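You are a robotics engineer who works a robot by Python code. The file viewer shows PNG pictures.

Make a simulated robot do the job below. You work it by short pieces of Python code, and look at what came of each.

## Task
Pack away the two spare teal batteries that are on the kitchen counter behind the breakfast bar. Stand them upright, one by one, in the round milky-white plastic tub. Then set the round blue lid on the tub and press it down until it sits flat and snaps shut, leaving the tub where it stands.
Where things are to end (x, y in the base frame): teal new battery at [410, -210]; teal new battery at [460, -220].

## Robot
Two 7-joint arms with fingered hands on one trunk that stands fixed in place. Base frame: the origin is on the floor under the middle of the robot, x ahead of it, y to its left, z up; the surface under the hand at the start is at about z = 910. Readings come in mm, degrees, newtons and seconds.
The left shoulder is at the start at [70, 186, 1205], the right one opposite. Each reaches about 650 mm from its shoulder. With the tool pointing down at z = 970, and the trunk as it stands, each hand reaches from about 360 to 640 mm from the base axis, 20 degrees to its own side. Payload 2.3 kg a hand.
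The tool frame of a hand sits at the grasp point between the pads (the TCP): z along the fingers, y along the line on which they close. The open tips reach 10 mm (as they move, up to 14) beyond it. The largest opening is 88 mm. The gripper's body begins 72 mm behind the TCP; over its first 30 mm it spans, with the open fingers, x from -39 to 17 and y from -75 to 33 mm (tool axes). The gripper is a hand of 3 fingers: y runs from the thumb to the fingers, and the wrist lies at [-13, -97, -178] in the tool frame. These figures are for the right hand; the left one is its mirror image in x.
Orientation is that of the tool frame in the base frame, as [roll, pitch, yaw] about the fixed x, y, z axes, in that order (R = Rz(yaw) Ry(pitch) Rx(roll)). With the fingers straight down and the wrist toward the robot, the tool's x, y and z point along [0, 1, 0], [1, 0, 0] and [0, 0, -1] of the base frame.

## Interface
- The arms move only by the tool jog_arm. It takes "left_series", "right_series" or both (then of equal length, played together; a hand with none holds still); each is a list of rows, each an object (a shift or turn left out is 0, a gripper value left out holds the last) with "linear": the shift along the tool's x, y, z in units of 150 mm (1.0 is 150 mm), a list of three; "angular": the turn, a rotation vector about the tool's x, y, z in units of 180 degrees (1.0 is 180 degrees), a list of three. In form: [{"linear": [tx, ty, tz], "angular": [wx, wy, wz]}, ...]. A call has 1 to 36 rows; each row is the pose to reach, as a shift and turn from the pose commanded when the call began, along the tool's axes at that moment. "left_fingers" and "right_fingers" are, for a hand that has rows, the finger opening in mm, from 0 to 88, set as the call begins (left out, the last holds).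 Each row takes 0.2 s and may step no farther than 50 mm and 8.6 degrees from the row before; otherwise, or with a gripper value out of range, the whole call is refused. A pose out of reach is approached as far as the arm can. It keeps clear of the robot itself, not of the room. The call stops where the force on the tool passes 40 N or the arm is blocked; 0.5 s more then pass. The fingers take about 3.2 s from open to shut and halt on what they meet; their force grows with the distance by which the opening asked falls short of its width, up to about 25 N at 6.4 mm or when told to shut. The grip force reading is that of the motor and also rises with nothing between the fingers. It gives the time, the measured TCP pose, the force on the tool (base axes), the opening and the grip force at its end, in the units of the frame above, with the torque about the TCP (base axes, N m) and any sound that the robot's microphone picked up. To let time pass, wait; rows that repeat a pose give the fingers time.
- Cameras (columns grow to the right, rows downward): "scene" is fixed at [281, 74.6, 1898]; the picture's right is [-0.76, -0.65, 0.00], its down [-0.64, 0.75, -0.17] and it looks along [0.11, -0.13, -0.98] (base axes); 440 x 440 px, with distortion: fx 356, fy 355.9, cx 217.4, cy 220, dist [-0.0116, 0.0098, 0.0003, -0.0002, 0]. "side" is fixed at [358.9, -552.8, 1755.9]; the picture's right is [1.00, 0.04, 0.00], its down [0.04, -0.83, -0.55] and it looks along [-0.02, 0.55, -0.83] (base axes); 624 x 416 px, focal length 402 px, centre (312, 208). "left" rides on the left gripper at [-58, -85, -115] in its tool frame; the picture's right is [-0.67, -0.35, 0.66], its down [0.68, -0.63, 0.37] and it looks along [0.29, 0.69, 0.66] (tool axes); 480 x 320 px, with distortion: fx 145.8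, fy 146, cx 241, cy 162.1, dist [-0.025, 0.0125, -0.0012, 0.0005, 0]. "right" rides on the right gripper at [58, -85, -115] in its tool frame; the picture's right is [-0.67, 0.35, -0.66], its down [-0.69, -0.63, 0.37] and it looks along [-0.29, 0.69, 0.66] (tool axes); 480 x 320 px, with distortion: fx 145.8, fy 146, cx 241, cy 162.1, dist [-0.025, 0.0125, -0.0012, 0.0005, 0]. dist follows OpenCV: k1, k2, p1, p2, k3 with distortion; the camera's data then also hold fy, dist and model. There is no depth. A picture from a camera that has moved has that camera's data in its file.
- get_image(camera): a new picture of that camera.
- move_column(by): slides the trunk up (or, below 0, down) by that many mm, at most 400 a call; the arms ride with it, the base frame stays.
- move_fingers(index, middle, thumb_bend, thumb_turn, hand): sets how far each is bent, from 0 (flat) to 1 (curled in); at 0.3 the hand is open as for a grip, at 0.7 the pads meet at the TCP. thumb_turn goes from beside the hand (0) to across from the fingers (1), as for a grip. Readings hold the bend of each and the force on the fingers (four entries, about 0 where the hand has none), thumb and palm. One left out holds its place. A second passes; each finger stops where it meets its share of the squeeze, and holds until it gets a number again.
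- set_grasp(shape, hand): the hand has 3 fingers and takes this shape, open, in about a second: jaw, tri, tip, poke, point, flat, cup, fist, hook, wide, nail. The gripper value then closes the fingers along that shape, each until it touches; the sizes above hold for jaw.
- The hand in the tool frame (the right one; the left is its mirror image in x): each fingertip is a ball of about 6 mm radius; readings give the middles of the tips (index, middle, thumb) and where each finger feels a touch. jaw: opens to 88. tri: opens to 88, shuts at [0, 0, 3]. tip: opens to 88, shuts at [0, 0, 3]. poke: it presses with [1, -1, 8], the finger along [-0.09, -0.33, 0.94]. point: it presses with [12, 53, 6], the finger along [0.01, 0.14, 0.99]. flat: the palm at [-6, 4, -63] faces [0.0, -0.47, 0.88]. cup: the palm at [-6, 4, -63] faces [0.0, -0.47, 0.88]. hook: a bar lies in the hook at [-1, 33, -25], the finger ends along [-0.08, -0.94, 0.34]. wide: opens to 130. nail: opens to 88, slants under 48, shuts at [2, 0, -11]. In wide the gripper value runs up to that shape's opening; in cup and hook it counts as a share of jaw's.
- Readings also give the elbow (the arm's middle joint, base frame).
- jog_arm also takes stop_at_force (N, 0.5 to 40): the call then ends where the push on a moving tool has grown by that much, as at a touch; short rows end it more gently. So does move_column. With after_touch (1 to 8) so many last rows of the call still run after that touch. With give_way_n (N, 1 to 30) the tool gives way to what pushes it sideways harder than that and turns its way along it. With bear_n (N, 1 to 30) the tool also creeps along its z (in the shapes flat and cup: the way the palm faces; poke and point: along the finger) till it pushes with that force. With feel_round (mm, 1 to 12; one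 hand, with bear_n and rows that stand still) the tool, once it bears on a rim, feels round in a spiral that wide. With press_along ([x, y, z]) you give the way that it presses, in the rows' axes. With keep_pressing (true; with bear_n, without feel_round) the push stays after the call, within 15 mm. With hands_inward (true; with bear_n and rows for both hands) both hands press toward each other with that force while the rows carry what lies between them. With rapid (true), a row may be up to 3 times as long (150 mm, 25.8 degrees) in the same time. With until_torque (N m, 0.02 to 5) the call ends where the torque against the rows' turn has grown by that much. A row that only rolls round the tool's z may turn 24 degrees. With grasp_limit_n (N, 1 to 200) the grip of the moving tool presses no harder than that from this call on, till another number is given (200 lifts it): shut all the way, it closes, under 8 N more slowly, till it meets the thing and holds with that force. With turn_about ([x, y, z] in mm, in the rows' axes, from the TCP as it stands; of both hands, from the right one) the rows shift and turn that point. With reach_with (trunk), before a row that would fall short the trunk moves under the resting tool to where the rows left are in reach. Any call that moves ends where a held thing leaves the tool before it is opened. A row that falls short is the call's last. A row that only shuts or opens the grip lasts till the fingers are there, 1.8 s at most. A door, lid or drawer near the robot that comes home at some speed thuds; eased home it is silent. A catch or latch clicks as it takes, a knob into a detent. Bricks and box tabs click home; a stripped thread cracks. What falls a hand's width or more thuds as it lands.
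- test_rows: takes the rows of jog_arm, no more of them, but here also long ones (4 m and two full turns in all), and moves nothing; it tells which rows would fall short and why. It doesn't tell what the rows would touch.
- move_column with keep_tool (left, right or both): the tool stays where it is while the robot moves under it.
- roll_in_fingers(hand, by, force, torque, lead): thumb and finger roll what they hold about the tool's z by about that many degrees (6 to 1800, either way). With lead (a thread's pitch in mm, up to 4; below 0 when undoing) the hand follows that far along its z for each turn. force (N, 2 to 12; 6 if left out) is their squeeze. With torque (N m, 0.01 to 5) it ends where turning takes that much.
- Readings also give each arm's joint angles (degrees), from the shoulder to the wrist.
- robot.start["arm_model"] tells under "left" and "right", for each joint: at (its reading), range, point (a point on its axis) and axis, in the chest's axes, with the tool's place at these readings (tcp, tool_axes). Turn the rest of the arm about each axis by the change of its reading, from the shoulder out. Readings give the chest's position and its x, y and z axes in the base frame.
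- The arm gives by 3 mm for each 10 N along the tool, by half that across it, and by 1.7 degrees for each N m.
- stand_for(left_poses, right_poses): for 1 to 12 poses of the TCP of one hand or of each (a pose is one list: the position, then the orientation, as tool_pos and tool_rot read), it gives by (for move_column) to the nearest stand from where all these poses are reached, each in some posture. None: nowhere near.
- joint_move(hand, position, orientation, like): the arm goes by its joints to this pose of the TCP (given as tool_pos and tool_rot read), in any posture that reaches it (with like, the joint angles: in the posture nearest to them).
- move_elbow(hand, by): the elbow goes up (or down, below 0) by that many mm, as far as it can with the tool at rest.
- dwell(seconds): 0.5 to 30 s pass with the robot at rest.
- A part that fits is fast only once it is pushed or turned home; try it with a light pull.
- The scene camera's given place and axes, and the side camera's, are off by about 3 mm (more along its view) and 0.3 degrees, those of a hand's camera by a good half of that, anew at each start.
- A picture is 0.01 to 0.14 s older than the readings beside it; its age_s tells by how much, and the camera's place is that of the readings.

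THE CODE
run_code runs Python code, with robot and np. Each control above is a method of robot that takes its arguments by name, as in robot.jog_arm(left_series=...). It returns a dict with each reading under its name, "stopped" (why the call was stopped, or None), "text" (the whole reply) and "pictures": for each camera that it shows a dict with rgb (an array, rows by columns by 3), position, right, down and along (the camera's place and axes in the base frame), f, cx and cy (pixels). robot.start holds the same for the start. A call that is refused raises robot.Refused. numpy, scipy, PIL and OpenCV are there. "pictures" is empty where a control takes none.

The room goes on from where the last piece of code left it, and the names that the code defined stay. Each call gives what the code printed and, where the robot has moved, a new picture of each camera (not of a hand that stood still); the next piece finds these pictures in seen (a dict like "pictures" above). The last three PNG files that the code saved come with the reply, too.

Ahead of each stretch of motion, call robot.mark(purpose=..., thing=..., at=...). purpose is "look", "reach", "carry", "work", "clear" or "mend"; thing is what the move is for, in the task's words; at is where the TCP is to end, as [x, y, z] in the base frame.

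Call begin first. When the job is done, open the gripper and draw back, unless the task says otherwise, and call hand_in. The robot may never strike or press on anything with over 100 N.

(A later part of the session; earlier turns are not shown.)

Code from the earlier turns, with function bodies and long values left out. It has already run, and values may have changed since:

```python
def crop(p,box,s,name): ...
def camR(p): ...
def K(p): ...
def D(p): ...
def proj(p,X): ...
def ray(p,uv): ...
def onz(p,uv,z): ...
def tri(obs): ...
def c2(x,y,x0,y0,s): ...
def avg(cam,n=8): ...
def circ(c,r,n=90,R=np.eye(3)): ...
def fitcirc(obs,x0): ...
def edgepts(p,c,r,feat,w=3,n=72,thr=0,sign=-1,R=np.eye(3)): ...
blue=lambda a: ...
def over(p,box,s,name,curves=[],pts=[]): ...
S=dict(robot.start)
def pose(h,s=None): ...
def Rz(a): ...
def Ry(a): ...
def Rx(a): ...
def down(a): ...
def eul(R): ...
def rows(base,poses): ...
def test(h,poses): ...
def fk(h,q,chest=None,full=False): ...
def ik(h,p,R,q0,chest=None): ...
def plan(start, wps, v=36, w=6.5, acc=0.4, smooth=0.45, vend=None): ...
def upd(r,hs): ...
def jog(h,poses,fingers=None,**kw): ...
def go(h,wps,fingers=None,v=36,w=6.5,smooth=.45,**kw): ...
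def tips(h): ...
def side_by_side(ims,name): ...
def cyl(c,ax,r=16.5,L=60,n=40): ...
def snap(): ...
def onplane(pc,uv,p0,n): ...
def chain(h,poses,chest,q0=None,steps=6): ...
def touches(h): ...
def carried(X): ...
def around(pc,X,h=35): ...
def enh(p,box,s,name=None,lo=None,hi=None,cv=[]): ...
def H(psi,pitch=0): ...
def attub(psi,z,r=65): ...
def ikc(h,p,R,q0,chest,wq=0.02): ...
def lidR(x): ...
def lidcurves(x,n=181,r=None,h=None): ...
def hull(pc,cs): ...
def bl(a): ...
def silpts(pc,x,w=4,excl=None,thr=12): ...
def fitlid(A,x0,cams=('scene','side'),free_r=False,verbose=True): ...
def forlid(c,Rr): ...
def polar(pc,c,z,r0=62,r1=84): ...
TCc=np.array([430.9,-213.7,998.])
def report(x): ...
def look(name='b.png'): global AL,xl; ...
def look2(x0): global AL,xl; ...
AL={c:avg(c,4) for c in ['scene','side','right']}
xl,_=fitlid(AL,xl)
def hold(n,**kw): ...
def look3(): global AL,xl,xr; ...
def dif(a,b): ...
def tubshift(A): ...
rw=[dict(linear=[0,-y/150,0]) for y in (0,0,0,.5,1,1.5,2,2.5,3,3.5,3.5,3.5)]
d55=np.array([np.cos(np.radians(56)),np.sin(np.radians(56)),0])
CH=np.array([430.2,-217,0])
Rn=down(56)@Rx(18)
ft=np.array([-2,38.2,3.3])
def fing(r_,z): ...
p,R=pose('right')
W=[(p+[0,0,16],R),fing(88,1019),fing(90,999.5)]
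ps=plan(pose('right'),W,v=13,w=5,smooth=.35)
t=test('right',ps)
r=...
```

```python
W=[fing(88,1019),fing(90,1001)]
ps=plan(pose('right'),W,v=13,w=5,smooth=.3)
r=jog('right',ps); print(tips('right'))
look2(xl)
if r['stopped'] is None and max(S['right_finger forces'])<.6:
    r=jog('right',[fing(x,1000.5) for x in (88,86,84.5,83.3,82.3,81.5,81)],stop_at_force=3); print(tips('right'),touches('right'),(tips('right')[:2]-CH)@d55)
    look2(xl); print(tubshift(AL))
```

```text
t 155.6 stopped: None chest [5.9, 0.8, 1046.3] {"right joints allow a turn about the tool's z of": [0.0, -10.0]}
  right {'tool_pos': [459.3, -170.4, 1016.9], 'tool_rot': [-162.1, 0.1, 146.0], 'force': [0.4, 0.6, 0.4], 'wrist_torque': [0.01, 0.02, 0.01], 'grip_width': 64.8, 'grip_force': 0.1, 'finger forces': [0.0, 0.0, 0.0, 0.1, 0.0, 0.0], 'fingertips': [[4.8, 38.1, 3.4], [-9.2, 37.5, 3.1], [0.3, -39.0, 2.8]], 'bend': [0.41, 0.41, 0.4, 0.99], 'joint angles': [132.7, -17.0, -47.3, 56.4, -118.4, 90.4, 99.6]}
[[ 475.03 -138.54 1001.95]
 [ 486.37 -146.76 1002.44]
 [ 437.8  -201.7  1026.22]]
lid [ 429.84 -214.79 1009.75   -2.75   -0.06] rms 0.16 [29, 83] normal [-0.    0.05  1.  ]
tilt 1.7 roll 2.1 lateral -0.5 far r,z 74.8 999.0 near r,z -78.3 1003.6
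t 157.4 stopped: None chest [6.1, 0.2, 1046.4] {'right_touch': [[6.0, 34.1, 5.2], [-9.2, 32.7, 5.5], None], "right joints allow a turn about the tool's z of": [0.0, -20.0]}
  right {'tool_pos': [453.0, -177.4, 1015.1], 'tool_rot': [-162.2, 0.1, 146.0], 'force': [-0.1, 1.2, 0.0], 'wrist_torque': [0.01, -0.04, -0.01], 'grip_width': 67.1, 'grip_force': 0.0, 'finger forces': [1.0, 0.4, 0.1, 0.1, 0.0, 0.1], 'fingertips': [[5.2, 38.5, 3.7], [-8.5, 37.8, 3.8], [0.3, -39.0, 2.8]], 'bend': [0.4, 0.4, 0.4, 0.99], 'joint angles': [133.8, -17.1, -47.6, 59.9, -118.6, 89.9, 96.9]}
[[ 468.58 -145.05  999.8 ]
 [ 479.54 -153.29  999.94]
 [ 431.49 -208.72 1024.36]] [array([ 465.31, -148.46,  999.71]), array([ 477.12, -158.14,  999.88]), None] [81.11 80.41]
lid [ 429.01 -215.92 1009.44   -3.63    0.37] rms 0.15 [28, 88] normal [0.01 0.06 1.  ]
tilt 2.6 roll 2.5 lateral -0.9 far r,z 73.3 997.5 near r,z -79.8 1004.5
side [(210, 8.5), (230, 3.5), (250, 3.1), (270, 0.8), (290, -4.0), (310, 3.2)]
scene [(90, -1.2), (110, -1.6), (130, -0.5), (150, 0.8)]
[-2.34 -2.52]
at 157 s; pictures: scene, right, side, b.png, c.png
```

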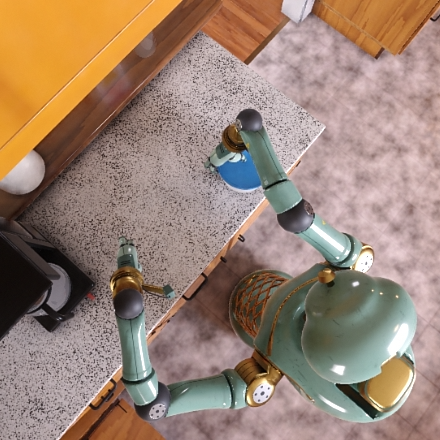

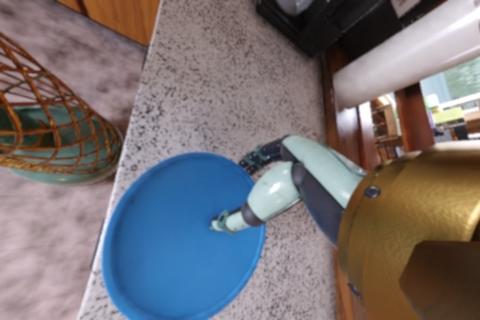

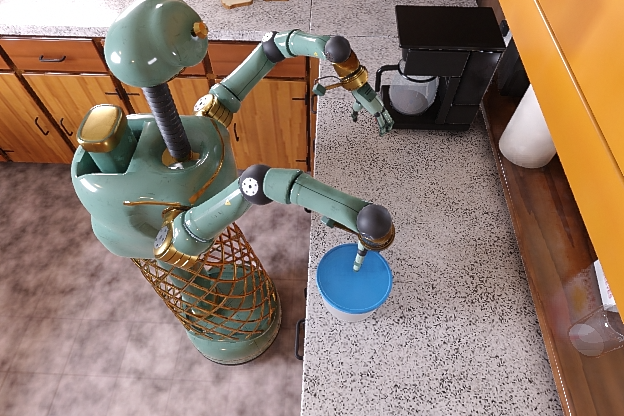

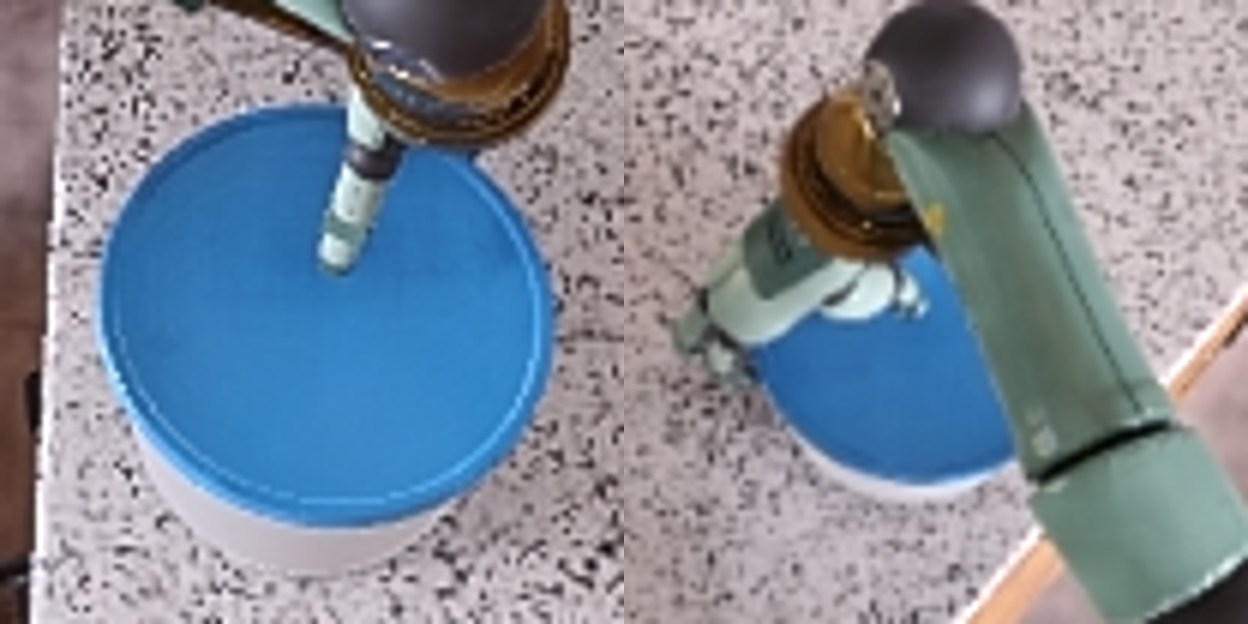

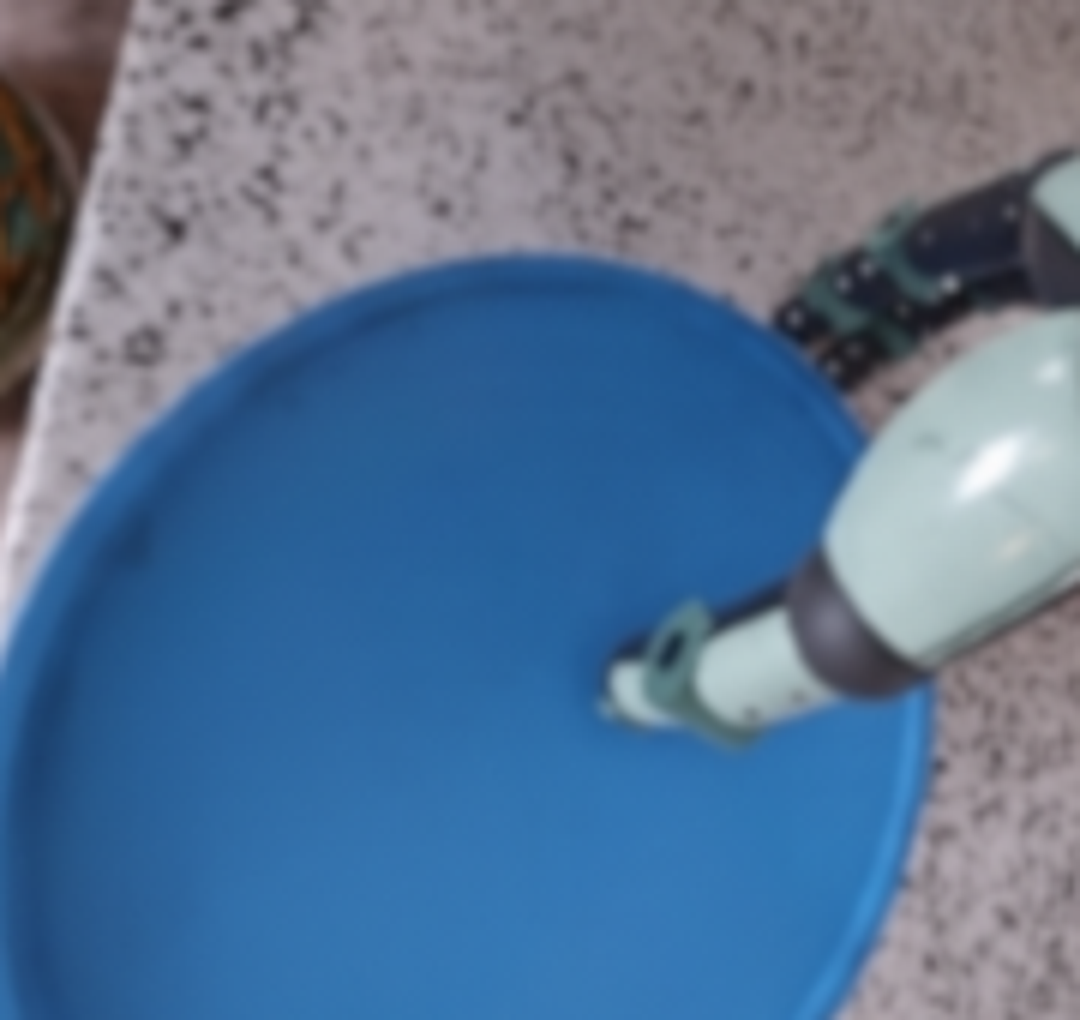

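```python
CH=np.array([429.1,-218.6,0]); TC0=TCc.copy(); TCc=TC0+[-2.3,-2.5,0]
Rq=down(58)@Rx(-2.5)
robot.mark(purpose='work',thing='round blue lid',at=[429,-219,1010])
p,R=pose('right')
W=[(p+d55*5+[0,0,3],R),(p+d55*4+[0,0,24],R),(CH+[0,0,1030],Rq),(CH+[0,0,1021],Rq)]
r=jog('right',plan(pose('right'),W,v=13,w=5,smooth=.25))
r=hold(8,bear_n=8,keep_pressing=True); print(touches('right'))
xr=np.array([431.5,-217,1004,0,1.]); xl=np.array([429,-216,1008,0,0.]); look3()
r=hold(8,bear_n=22,keep_pressing=True); print(touches('right')); print(r['text'][-200:]); look3(); print(tubshift(AL))
```

```text
t 159.6 stopped: None chest [5.0, -0.1, 1046.8] {"right joints allow a turn about the tool's z of": [20.0, -40.0]}
  right {'tool_pos': [428.7, -221.2, 1021.2], 'tool_rot': [178.1, 0.0, 147.9], 'force': [0.8, -0.8, -0.2], 'wrist_torque': [0.0, -0.04, -0.02], 'grip_width': 65.4, 'grip_force': 0.0, 'finger forces': [0.0, 0.0, 0.0, 0.0, 0.1, 0.1], 'fingertips': [[5.0, 38.6, 4.6], [-9.0, 37.1, 3.2], [0.3, -39.0, 2.8]], 'bend': [0.41, 0.41, 0.4, 0.99], 'joint angles': [143.5, -6.4, -45.7, 80.2, -111.8, 88.0, 72.8]}
t 161.7 stopped: None chest [3.0, 1.7, 1046.0] {'left_mean force': [-0.03, -0.01, 0.08], 'right_mean force': [0.46, -0.24, 5.86], 'right_still pressing with': 8, 'right_touch': [None, None, [3.1, -44.0, 8.9]], "right joints allow a turn about the tool's z of": [20.0, -40.0]}
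  right {'tool_pos': [427.6, -219.0, 1015.5], 'tool_rot': [178.2, -0.1, 148.1], 'force': [1.2, -0.8, 7.4], 'wrist_torque': [-0.31, 0.21, 0.04], 'grip_width': 64.0, 'grip_force': 0.2, 'finger forces': [0.0, 0.1, 0.0, 0.0, 8.0, 0.1], 'fingertips': [[5.0, 38.6, 4.6], [-9.0, 37.1, 3.2], [-0.1, -40.4, 2.0]], 'bend': [0.41, 0.41, 0.41, 0.99], 'joint angles': [142.9, -6.6, -45.5, 80.5, -111.6, 87.6, 72.4]}
[None, None, array([ 401.86, -254.45, 1005.23])]
lid [ 431.97 -216.52 1003.78   -0.04    0.73] rms 0.1 [76] normal [0.01 0.   1.  ]
tilt 0.6 roll -0.4 lateral -2.3 far r,z 78.9 994.5 near r,z -74.3 996.1
lid [ 429.08 -215.75 1008.37   -0.61    0.08] rms 0.16 [86, 69] normal [0.   0.01 1.  ]
tilt 0.5 roll 0.4 lateral -0.0 far r,z 77.2 999.3 near r,z -76.0 1000.5
t 163.8 stopped: None chest [1.8, 3.4, 1047.4] {'left_mean force': [-0.09, -0.02, -0.15], 'right_mean force': [2.23, -0.8, 20.86], 'right_still pressing with': 22, 'right_touch': [None, [-6.5, 38.2, 10.1], [2.4, -45.2, 9.9]], "right joints allow a turn about the tool's z of": [20.0, -50.0]}
  right {'tool_pos': [427.4, -217.7, 1015.7], 'tool_rot': [179.2, 0.3, 148.3], 'force': [2.7, -0.9, 24.5], 'wrist_torque': [-0.81, 0.52, 0.1], 'grip_width': 67.8, 'grip_force': 0.2, 'finger forces': [0.0, 1.1, 0.0, 0.0, 22.8, 0.0], 'fingertips': [[5.0, 38.6, 4.6], [-9.3, 37.2, 3.0], [0.9, -40.3, 2.3]], 'bend': [0.41, 0.41, 0.38, 0.99], 'joint angles': [142.2, -6.6, -45.7, 79.6, -111.8, 87.5, 72.6]}
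[None, array([ 453.12, -188.52, 1006.17]), array([ 401.73, -254.8 , 1005.16])]
out the tool's z of: [20.0, -50.0]
trunk travel left (down, up): [-604.0, 236.0]
chest position: [1.8, 3.4, 1047.4]
chest axes: [[1.0, 0.0002, -0.0014], [-0.0002, 1.0, -0.0033], [0.0014, 0.0033, 1.0]]
lid [ 430.31 -216.87 1003.54   -0.32    0.63] rms 0.1 [77] normal [0.01 0.01 1.  ]
tilt 0.7 roll -0.2 lateral -1.6 far r,z 77.4 994.1 near r,z -75.8 996.0
lid [ 428.51 -215.76 1008.37   -0.52   -0.05] rms 0.19 [88, 73] normal [-0.    0.01  1.  ]
tilt 0.3 roll 0.4 lateral 0.3 far r,z 76.8 999.5 near r,z -76.4 1000.3
side [(210, 11.8), (230, 4.5), (250, 3.7), (270, 1.9), (290, -4.2), (310, 4.0)]
scene [(90, -1.0), (110, -1.2), (130, -0.4), (150, 0.9)]
[-2.89 -2.91]
at 164 s; pictures: scene, right, side, c.png
```

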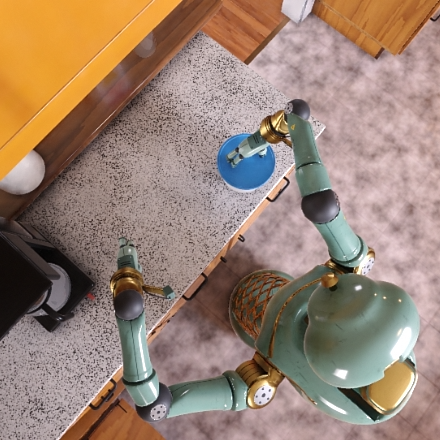

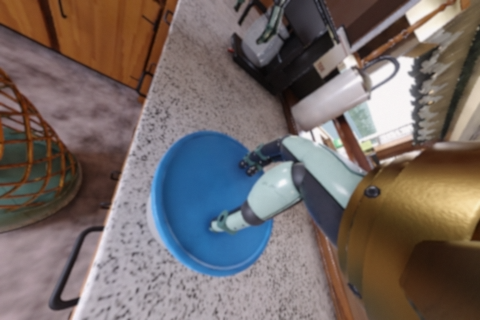

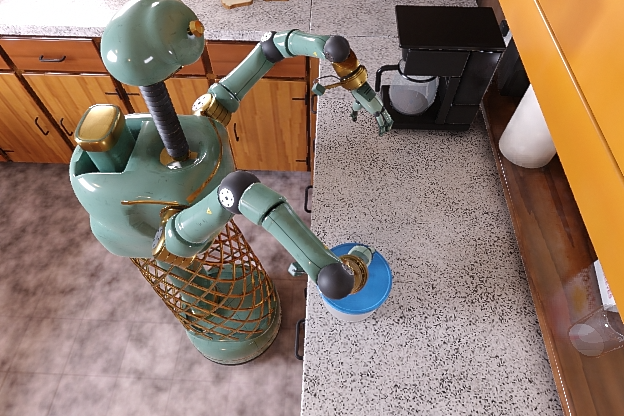

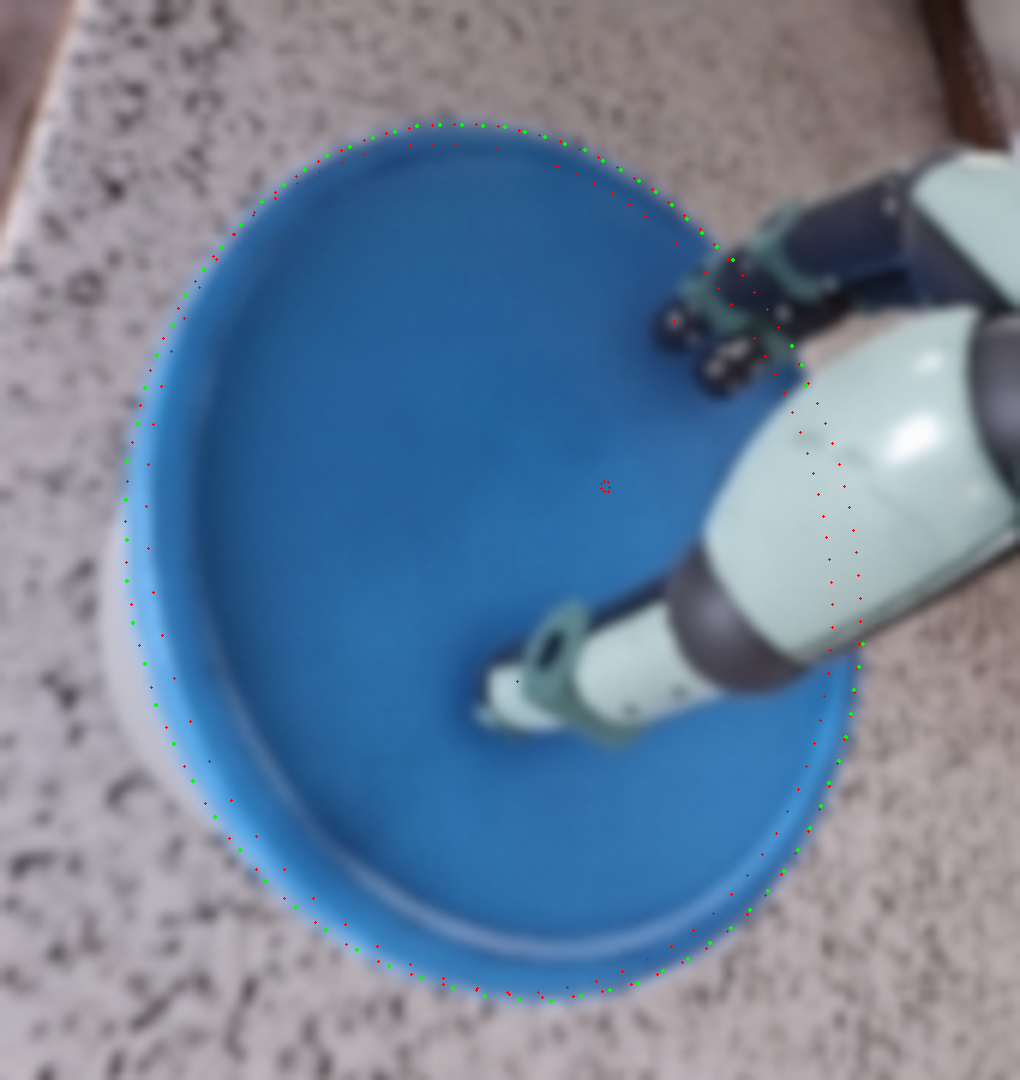

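```python
r=hold(8,bear_n=3.5,keep_pressing=True); print(touches('right')); look3(); print(tubshift(AL)); E0=AL
rw=[dict(linear=[0,-y/150,0]) for y in (.4,.8,1.2,1.6,2,2.4,2.8,3.2,3.2,3.2)]
r=upd(robot.jog_arm(right_series=rw,bear_n=3.5,keep_pressing=True),['right']); print(touches('right')); print(r['text'][-200:]); look3(); print(tubshift(AL))
side_by_side([over(dif(AL['side'],E0['side']),(310,235,400,328),7,None),over(dif(AL['scene'],E0['scene']),(205,120,290,205),7,None)],'b.png')
```

```text
t 165.8 stopped: None chest [3.4, 1.2, 1047.1] {'left_mean force': [-0.11, 0.06, 0.15], 'right_mean force': [-0.17, -1.07, 5.99], 'right_still pressing with': 3.5, 'right_touch': [None, None, [4.7, -42.3, 9.2]], "right joints allow a turn about the tool's z of": [20.0, -40.0]}
  right {'tool_pos': [427.6, -218.3, 1017.0], 'tool_rot': [177.8, -0.1, 148.0], 'force': [0.3, 1.5, 3.4], 'wrist_torque': [-0.12, 0.12, -0.05], 'grip_width': 62.9, 'grip_force': 0.1, 'finger forces': [0.0, 0.0, 0.0, 0.0, 4.0, 0.0], 'fingertips': [[5.0, 38.6, 4.6], [-8.8, 37.2, 3.5], [0.5, -37.6, 1.1]], 'bend': [0.41, 0.41, 0.42, 0.99], 'joint angles': [143.1, -6.5, -45.6, 80.8, -111.4, 87.7, 72.3]}
[None, None, array([ 401.39, -251.35, 1006.19])]
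lid [ 431.63 -217.21 1004.03   -0.29    0.71] rms 0.11 [76] normal [0.01 0.01 1.  ]
tilt 0.7 roll -0.2 lateral -2.7 far r,z 78.2 994.6 near r,z -75.0 996.5
lid [ 428.85 -215.58 1008.22   -0.45    0.2 ] rms 0.16 [85, 69] normal [0.   0.01 1.  ]
tilt 0.4 roll 0.2 lateral 0.3 far r,z 77.1 999.1 near r,z -76.1 1000.3
side [(210, 9.9), (230, 4.1), (250, 4.8), (270, 1.0), (290, -4.3), (310, 3.8)]
scene [(90, -1.1), (110, -1.2), (130, -0.4), (150, 1.0)]
[-1.8  -1.21]
t 168.3 stopped: None chest [5.2, 0.7, 1046.9] {'left_mean force': [-0.23, 0.25, 0.33], 'right_mean force': [0.42, 0.56, 1.69], 'right_still pressing with': 3.5, 'right_touch': [None, [-13.1, 38.8, 10.2], [-0.7, -43.3, 9.3]], "right joints allow a turn about the tool's z of": [20.0, -40.0]}
  right {'tool_pos': [425.9, -223.1, 1016.3], 'tool_rot': [177.8, -0.2, 148.2], 'force': [-0.7, -0.3, 1.3], 'wrist_torque': [-0.03, -0.02, 0.01], 'grip_width': 63.3, 'grip_force': 0.0, 'finger forces': [0.0, 0.6, 0.1, 0.1, 1.0, 0.0], 'fingertips': [[5.0, 38.6, 4.6], [-8.8, 37.2, 3.5], [-0.1, -39.3, 1.7]], 'bend': [0.41, 0.41, 0.42, 0.99], 'joint angles': [143.2, -6.0, -45.9, 81.2, -111.7, 87.9, 71.5]}
[None, array([ 457.64, -196.7 , 1007.55]), array([ 403.85, -259.92, 1005.34])]
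about the tool's z of: [20.0, -40.0]
trunk travel left (down, up): [-604.0, 236.0]
chest position: [5.2, 0.7, 1046.9]
chest axes: [[1.0, -0.0001, -0.005], [0.0001, 1.0, -0.0006], [0.005, 0.0006, 1.0]]
lid [ 428.94 -217.65 1003.5    -0.64   -1.38] rms 0.1 [75] normal [-0.02  0.01  1.  ]
tilt -0.6 roll 1.4 lateral -1.5 far r,z 76.0 995.9 near r,z -77.2 994.1
lid [ 427.77 -216.6  1007.9    -0.25    0.44] rms 0.14 [82, 67] normal [0.01 0.   1.  ]
tilt 0.5 roll -0.1 lateral 0.2 far r,z 75.6 998.7 near r,z -77.6 1000.1
side [(210, 12.7), (230, 5.3), (250, 5.3), (270, 1.3), (290, -3.9), (310, 4.6)]
scene [(90, -1.0), (110, -1.2), (130, -0.1), (150, 1.5)]
[-3.09 -2.44]
at 168 s; pictures: scene, right, side, c.png, b.png
```

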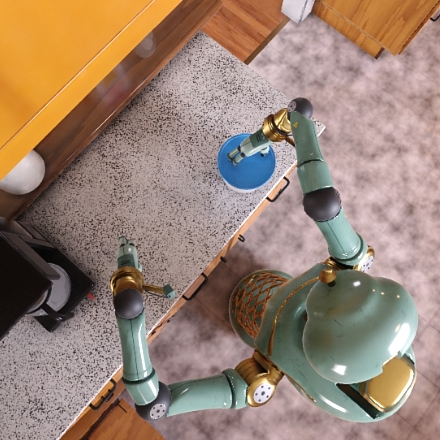

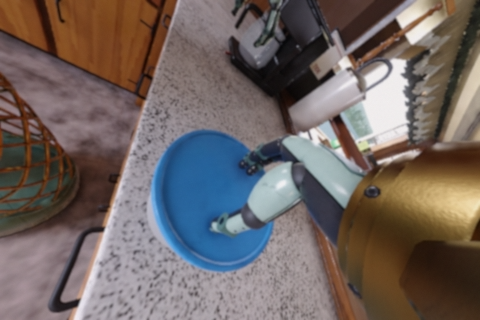

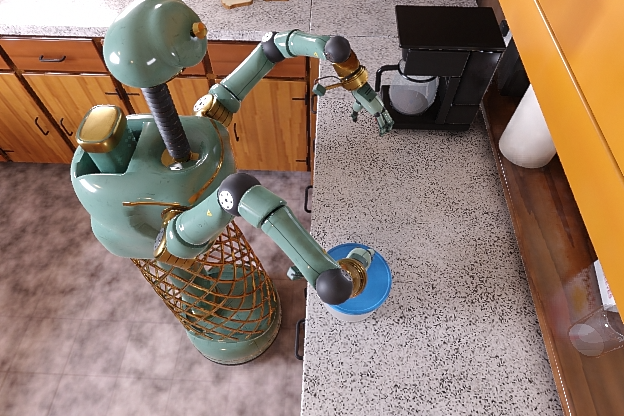

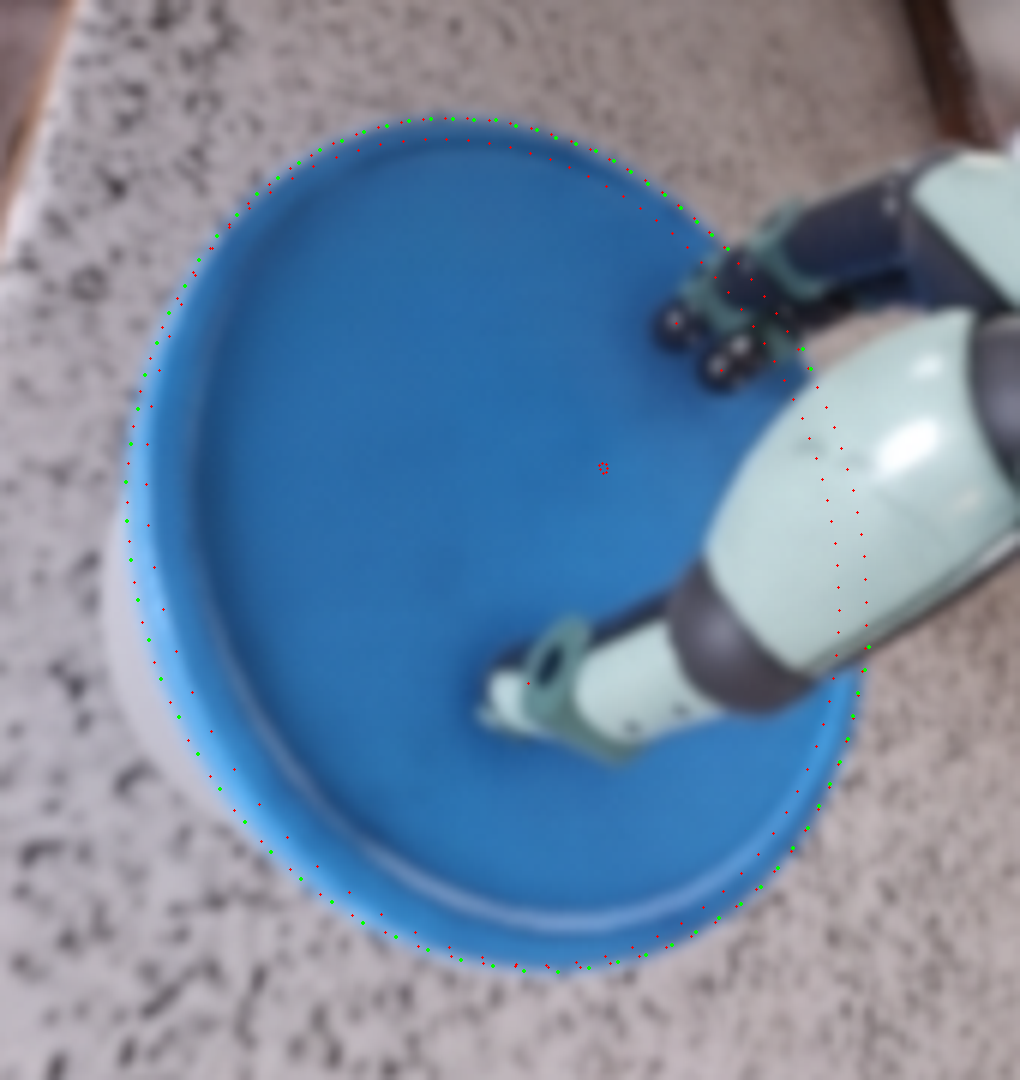

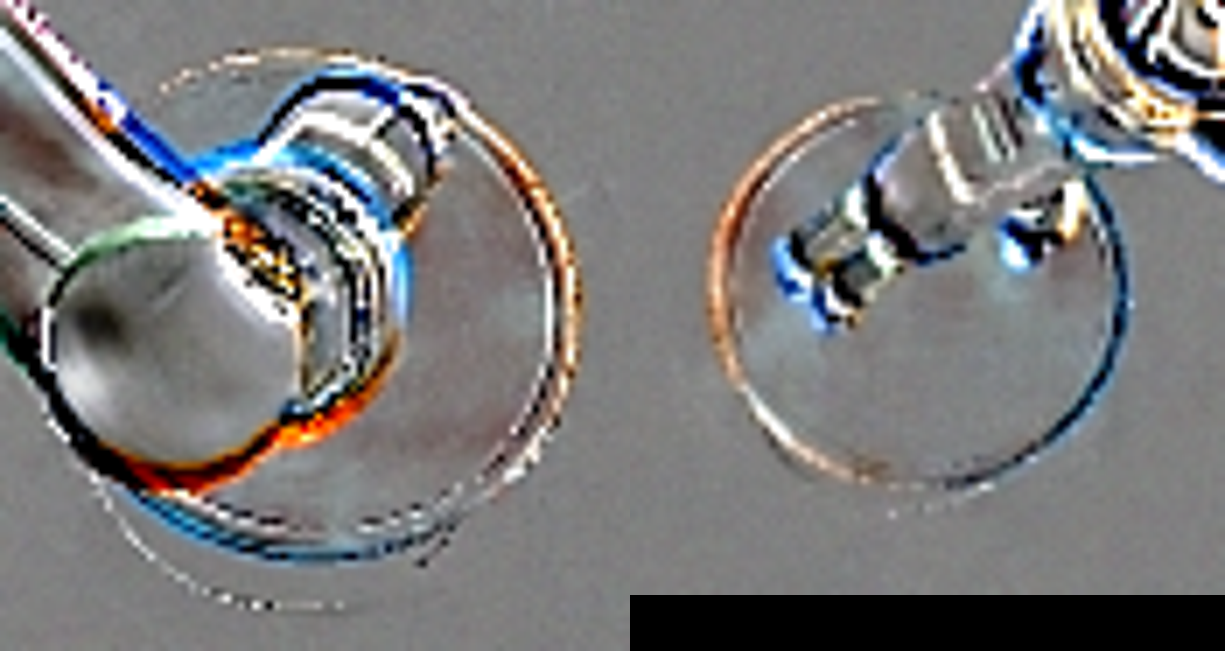

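```python
rw=[dict(linear=[0,0,0],angular=[a/180,0,0]) for a in (.6,1.2,1.7,1.7)]
r=upd(robot.jog_arm(right_series=rw,bear_n=4,keep_pressing=True),['right']); print(touches('right')); look3()
r=hold(10,bear_n=30,keep_pressing=True); print(touches('right')); print(r['text'][-250:]); look3(); print(tubshift(AL))
```

```text
t 169.3 stopped: None chest [4.9, 0.6, 1046.9] {'right_still pressing with': 4, 'right_touch': [None, [-8.7, 38.6, 10.5], [3.0, -42.6, 9.2]], "right joints allow a turn about the tool's z of": [20.0, -40.0]}
  right {'tool_pos': [425.4, -223.2, 1016.1], 'tool_rot': [179.3, -0.2, 148.0], 'force': [0.3, 0.0, 3.8], 'wrist_torque': [0.06, -0.06, 0.04], 'grip_width': 64.9, 'grip_force': 0.1, 'finger forces': [0.0, 1.9, 0.1, 0.0, 0.8, 0.0], 'fingertips': [[5.0, 38.6, 4.6], [-8.8, 37.2, 3.5], [0.1, -38.7, 3.1]], 'bend': [0.41, 0.41, 0.41, 0.99], 'joint angles': [142.9, -7.0, -46.2, 80.5, -112.2, 87.9, 72.6]}
[None, array([ 453.27, -194.95, 1006.04]), array([ 400.31, -257.62, 1006.39])]
lid [ 430.42 -217.23 1005.1    -0.19    0.41] rms 0.13 [76] normal [0.01 0.   1.  ]
tilt 0.4 roll -0.1 lateral -1.9 far r,z 77.3 996.0 near r,z -75.9 997.2
lid [ 427.41 -216.44 1008.08   -0.13    0.42] rms 0.14 [84, 72] normal [0.01 0.   1.  ]
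tilt 0.4 roll -0.2 lateral 0.6 far r,z 75.5 999.0 near r,z -77.7 1000.1
t 171.7 stopped: None chest [-1.3, 1.9, 1046.5] {'left_mean force': [0.14, -0.01, -0.12], 'right_mean force': [1.31, -1.3, 26.55], 'right_still pressing with': 30, 'right_touch': [None, [-12.8, 38.7, 10.1], [-1.3, -43.1, 8.9]], "right joints allow a turn about the tool's z of": [20.0, -50.0]}
  right {'tool_pos': [425.4, -222.5, 1014.6], 'tool_rot': [178.2, 1.0, 147.9], 'force': [1.4, -2.7, 30.8], 'wrist_torque': [0.21, -0.49, -0.08], 'grip_width': 65.7, 'grip_force': 0.1, 'finger forces': [0.1, 21.3, 0.1, 0.0, 9.1, 0.0], 'fingertips': [[5.0, 38.6, 4.6], [-9.0, 38.1, 4.6], [-0.5, -37.4, 2.0]], 'bend': [0.4, 0.41, 0.4, 0.99], 'joint angles': [142.3, -6.5, -46.0, 80.8, -111.1, 86.8, 71.3]}
[None, array([ 457.1 , -196.35, 1005.95]), array([ 403.91, -259.54, 1004.37])]
3.6, -177.5, 1215.2]
right joints allow a turn about the tool's z of: [20.0, -50.0]
trunk travel left (down, up): [-604.0, 236.0]
chest position: [-1.3, 1.9, 1046.5]
chest axes: [[1.0, -0.0002, 0.0013], [0.0002, 1.0, -0.0022], [-0.0013, 0.0022, 1.0]]
lid [ 428.69 -217.29 1002.57   -1.53   -2.65] rms 0.11 [75] normal [-0.05  0.03  1.  ]
tilt -1.0 roll 2.9 lateral -1.3 far r,z 76.1 995.5 near r,z -77.1 992.7
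lid [ 426.2  -215.77 1007.42   -2.12   -4.07] rms 0.18 [84, 68] normal [-0.07  0.04  1.  ]
tilt -1.8 roll 4.2 lateral 1.2 far r,z 75.3 1001.3 near r,z -77.9 996.6
side [(210, 17.4), (230, 5.3), (250, 4.4), (270, 1.5), (290, -5.1), (310, 0.6)]
scene [(90, -0.9), (110, -0.9), (130, 0.3), (150, 4.0)]
[-2.28 -1.58]
at 172 s; pictures: scene, side, c.png
```

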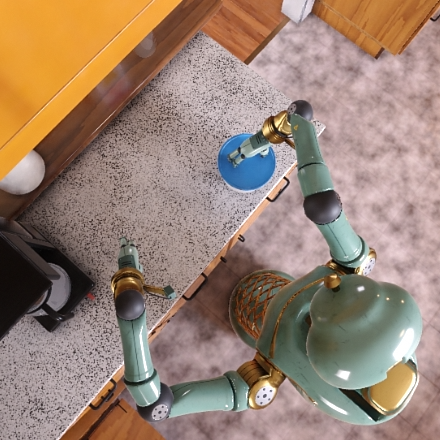

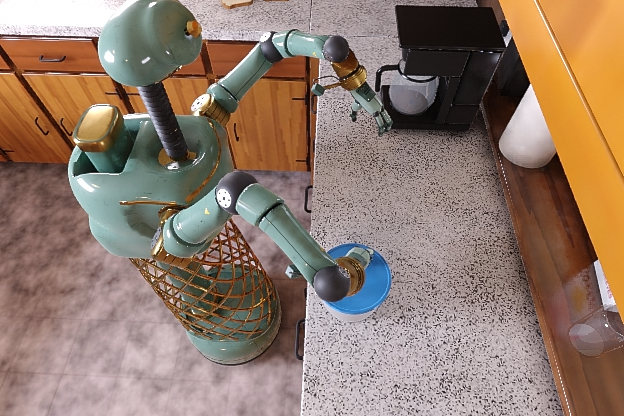

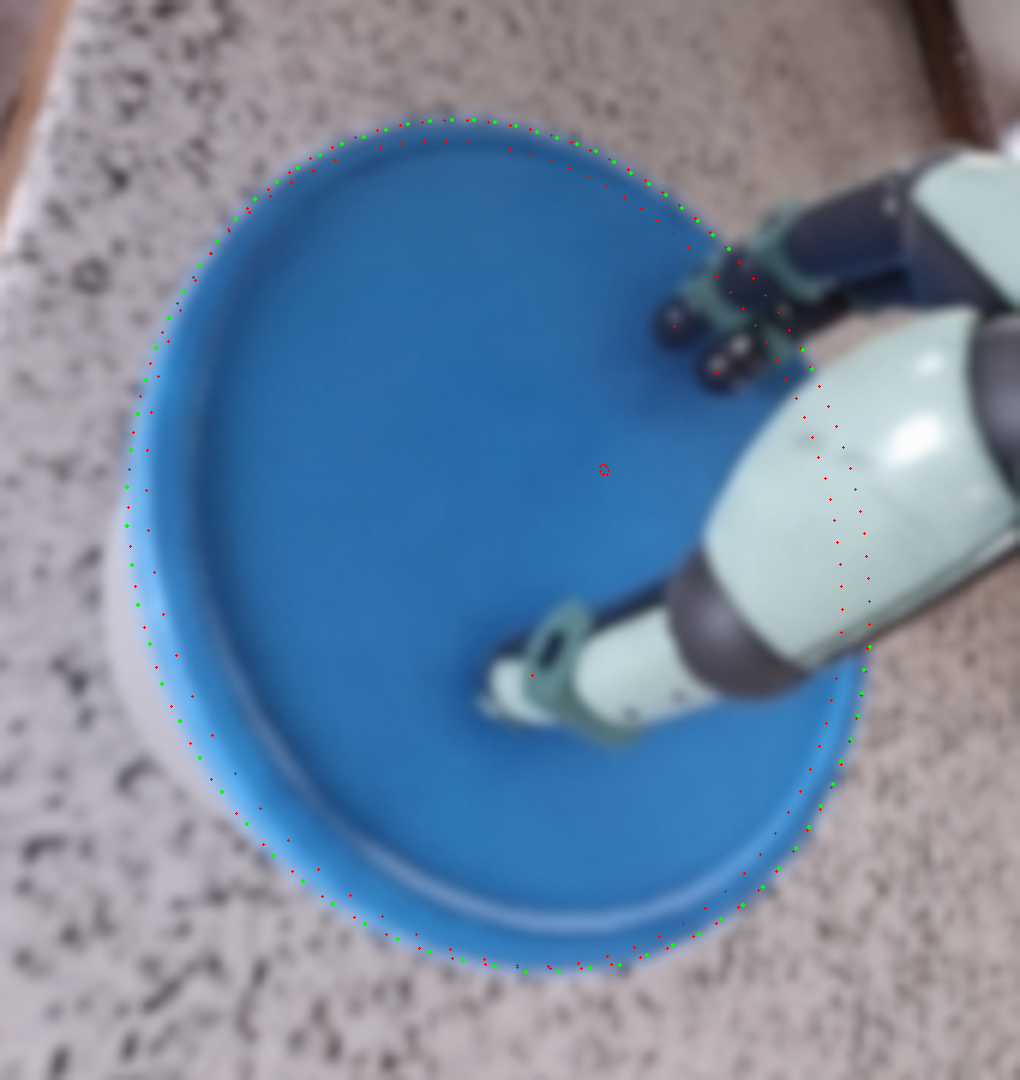

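```python
robot.mark(purpose='mend',thing='round blue lid',at=[427,-220,1005])
r=upd(robot.jog_arm(right_series=[dict(linear=[0,0,-z/150]) for z in (4,9,14,18,21)],right_fingers=70),['right'])
r=upd(robot.set_grasp(shape='wide',hand='right'),['right'])
CH=np.array([427,-219.5,0])
p,R=pose('right')
r=go('right',[(CH+[0,0,1020],down(50))],fingers=114,w=2)
print(tips('right')); look3()
```

```text
t 173.3 stopped: None chest [4.9, 1.4, 1047.0] {"right joints allow a turn about the tool's z of": [20.0, -40.0]}
  right {'tool_pos': [427.0, -222.6, 1025.0], 'tool_rot': [179.3, -0.2, 148.1], 'force': [0.3, -1.2, 0.7], 'wrist_torque': [-0.02, -0.02, 0.01], 'grip_width': 69.9, 'grip_force': 0.0, 'finger forces': [0.0, 0.1, 0.0, 0.1, 0.1, 0.0], 'fingertips': [[5.0, 40.6, 3.3], [-8.9, 41.2, 4.0], [-0.2, -40.8, 2.2]], 'bend': [0.39, 0.38, 0.39, 0.99], 'joint angles': [143.3, -6.9, -46.7, 78.8, -112.6, 89.2, 74.1]}
t 174.2 stopped: None chest [4.8, 1.4, 1047.0] {}
  right {'tool_pos': [425.8, -223.7, 1024.8], 'tool_rot': [179.3, -0.2, 148.1], 'force': [0.0, -0.8, 0.0], 'wrist_torque': [0.0, 0.01, 0.01], 'grip_width': 127.8, 'grip_force': 0.1, 'finger forces': [0.1, 0.0, 0.0, 0.1, 0.0, 0.1], 'fingertips': [[5.7, 70.4, -11.9], [-8.7, 68.1, -8.8], [-1.2, -70.6, -11.4]], 'bend': [0.13, 0.18, 0.0, 1.0], 'joint angles': [143.4, -6.8, -46.8, 78.9, -112.7, 89.2, 74.0]}
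7 rows
t 176.6 stopped: None chest [4.7, 1.6, 1047.0] {"right joints allow a turn about the tool's z of": [10.0, -50.0]}
  right {'tool_pos': [428.2, -217.8, 1018.8], 'tool_rot': [-179.8, -0.2, 139.9], 'force': [-1.2, -0.2, 0.8], 'wrist_torque': [0.01, 0.03, -0.01], 'grip_width': 113.5, 'grip_force': 0.1, 'finger forces': [0.0, 0.0, 0.1, 0.0, 0.1, 0.0], 'fingertips': [[4.8, 62.4, -6.4], [-9.4, 62.6, -4.6], [0.1, -64.1, -5.4]], 'bend': [0.21, 0.21, 0.0, 1.0], 'joint angles': [144.6, -11.6, -47.6, 85.2, -109.7, 84.2, 78.3]}
[[ 464.75 -166.97 1025.  ]
 [ 475.73 -175.97 1023.15]
 [ 386.86 -266.76 1024.42]]
lid [ 428.89 -217.59 1002.82   -1.56   -2.17] rms 0.12 [81] normal [-0.04  0.03  1.  ]
tilt -0.7 roll 2.6 lateral -1.6 far r,z 76.0 995.2 near r,z -77.2 993.5
lid [ 426.52 -215.9  1008.09   -1.97   -3.26] rms 0.16 [83, 64] normal [-0.06  0.03  1.  ]
tilt -1.2 roll 3.6 lateral 1.0 far r,z 75.4 1001.2 near r,z -77.8 998.0
at 177 s; pictures: scene, right, side, c.png
```

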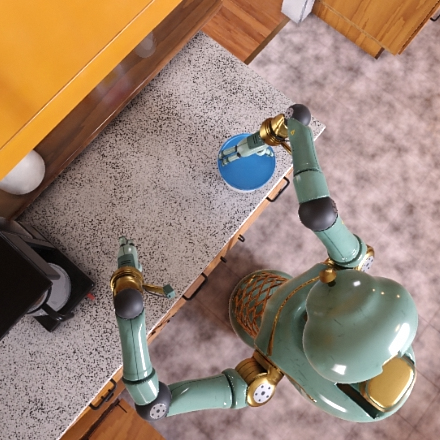

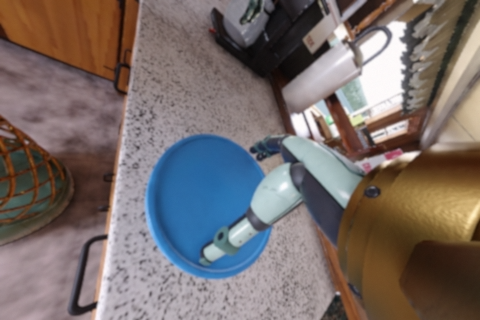

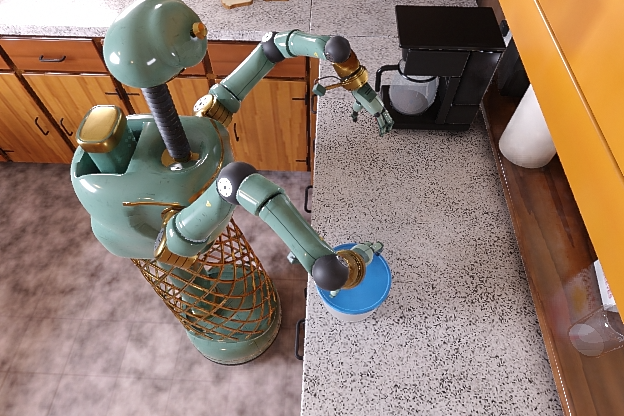

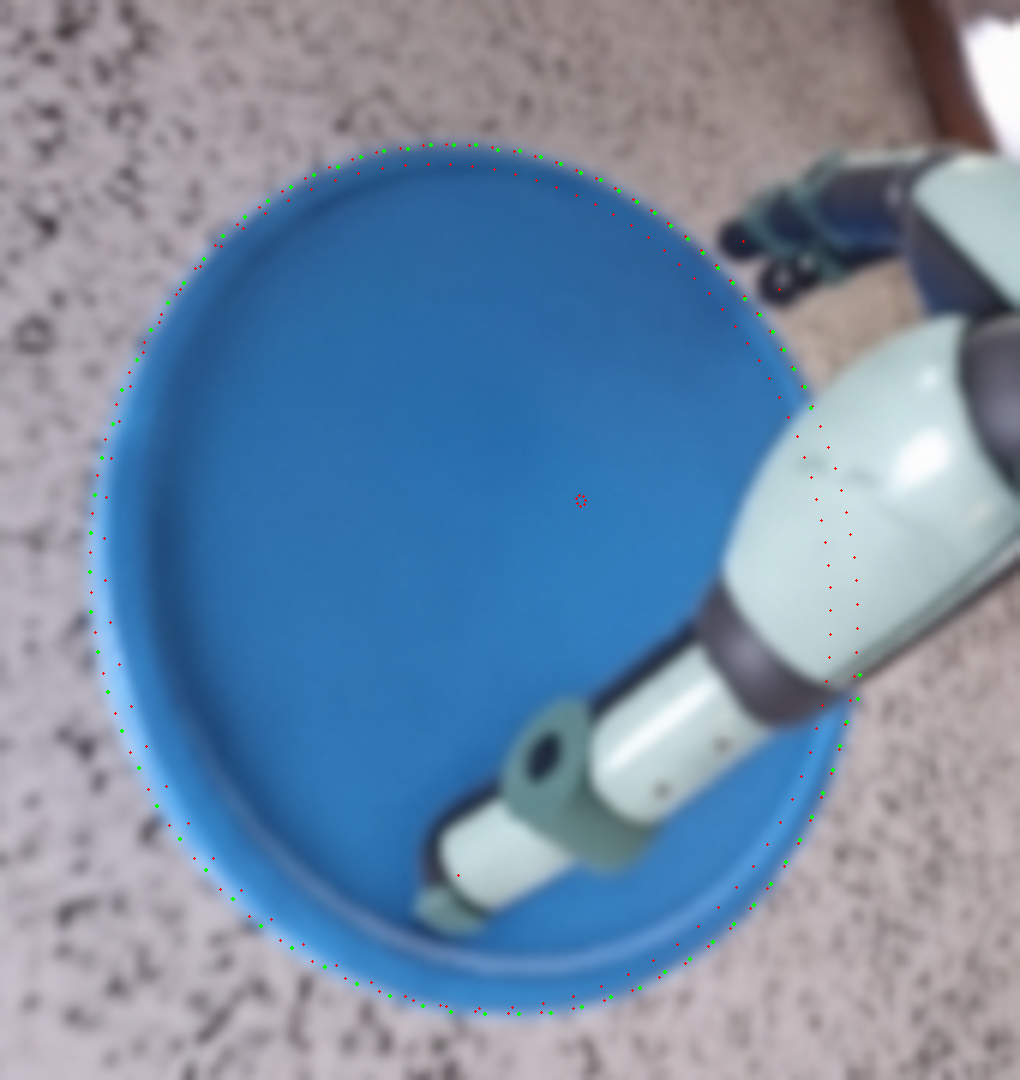

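```python
import inspect
print(pose('right'))
print([k for k in S.keys()])
```

```text
(array([ 428.2, -217.8, 1018.8]), array([[-0.76,  0.64, -0.  ],
       [ 0.64,  0.76, -0.  ],
       [ 0.  , -0.  , -1.  ]]))
['stopped', 'text', 'clock', 'left_tool_pos', 'left_tool_rot', 'left_force', 'left_wrist_torque', 'left_grip_width', 'left_grip_force', 'left_shape', 'left_bend', 'left_finger forces', 'left_fingertips', 'left_joint angles', 'left_elbow', 'right_tool_pos', 'right_tool_rot', 'right_force', 'right_wrist_torque', 'right_grip_width', 'right_grip_force', 'right_shape', 'right_bend', 'right_finger forces', 'right_fingertips', 'right_joint angles', 'right_elbow', 'trunk travel left (down, up)', 'chest position', 'chest axes', 'pictures', 'arm_model', "left joints allow a turn about the tool's z of", 'left_mean force', 'left_touch', 'right_mean force', 'stopped in row 8 (left hand)', "right joints allow a turn about the tool's z of", 'right_touch', 'stopped in row 4 (right hand)', 'stopped in row 12 (left hand)', 'left hand out of reach, approached as far as the arm can', 'right hand out of reach, approached as far as the arm can', 'stopped in row 8 (right hand)', 'stopped in row 7 (right hand)', 'right_still pressing with', 'stopped in row 3 (right hand)']
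at 177 s; pictures: none, as the robot has not moved
```

```python
look3()
from PIL import Image
Image.fromarray(np.clip(AL['side']['rgb'],0,255).astype(np.uint8)).resize((1248,832),Image.LANCZOS).save('a.png')
Image.fromarray(np.clip(AL['right']['rgb'],0,255).astype(np.uint8)).resize((1440,960),Image.LANCZOS).save('b.png')
print(tips('right'))
print(S['text'])
```

```text
lid [ 428.93 -217.61 1002.82   -1.53   -2.18] rms 0.11 [81] normal [-0.04  0.03  1.  ]
tilt -0.7 roll 2.6 lateral -1.7 far r,z 76.0 995.2 near r,z -77.2 993.4
lid [ 426.53 -215.93 1008.14   -2.02   -3.26] rms 0.15 [84, 64] normal [-0.06  0.04  1.  ]
tilt -1.2 roll 3.6 lateral 1.0 far r,z 75.4 1001.3 near r,z -77.8 998.1
[[ 464.75 -166.97 1025.  ]
 [ 475.73 -175.97 1023.15]
 [ 386.86 -266.76 1024.42]]
clock: 176.6
left_tool_pos: [466.3, 163.2, 1047.5]
left_tool_rot: [-179.8, -7.3, 56.9]
left_force: [0.9, -0.6, 0.7]
left_wrist_torque: [0.0, 0.02, 0.01]
left_grip_width: 66.5
left_grip_force: 0.0
left_shape: jaw
left_bend: [0.4, 0.4, 0.39, 0.99]
left_finger forces: [0.0, 0.0, 0.0, 0.0, 0.1, 0.1]
left_fingertips: [[-5.4, 38.7, 3.3], [9.5, 38.3, 3.4], [-0.3, -40.0, 2.6]]
left_joint angles: [123.2, 44.3, 86.0, 85.7, 99.7, 75.3, -171.7]
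left_elbow: [221.5, 329.4, 1144.8]
right_tool_pos: [428.2, -217.8, 1018.8]
right_tool_rot: [-179.8, -0.2, 139.9]
right_force: [-1.2, -0.2, 0.8]
right_wrist_torque: [0.01, 0.03, -0.01]
right_grip_width: 113.5
right_grip_force: 0.1
right_shape: wide
right_bend: [0.21, 0.21, 0.0, 1.0]
right_finger forces: [0.0, 0.0, 0.1, 0.0, 0.1, 0.0]
right_fingertips: [[4.8, 62.4, -6.4], [-9.4, 62.6, -4.6], [0.1, -64.1, -5.4]]
right_joint angles: [144.6, -11.6, -47.6, 85.2, -109.7, 84.2, 78.3]
right_elbow: [215.3, -157.3, 1222.7]
right joints allow a turn about the tool's z of: [10.0, -50.0]
trunk travel left (down, up): [-604.0, 236.0]
chest position: [4.7, 1.6, 1047.0]
chest axes: [[1.0, 0.0, -0.0051], [0.0, 1.0, -0.0006], [0.0051, 0.0006, 1.0]]
at 177 s; pictures: c.png, a.png, b.png
```

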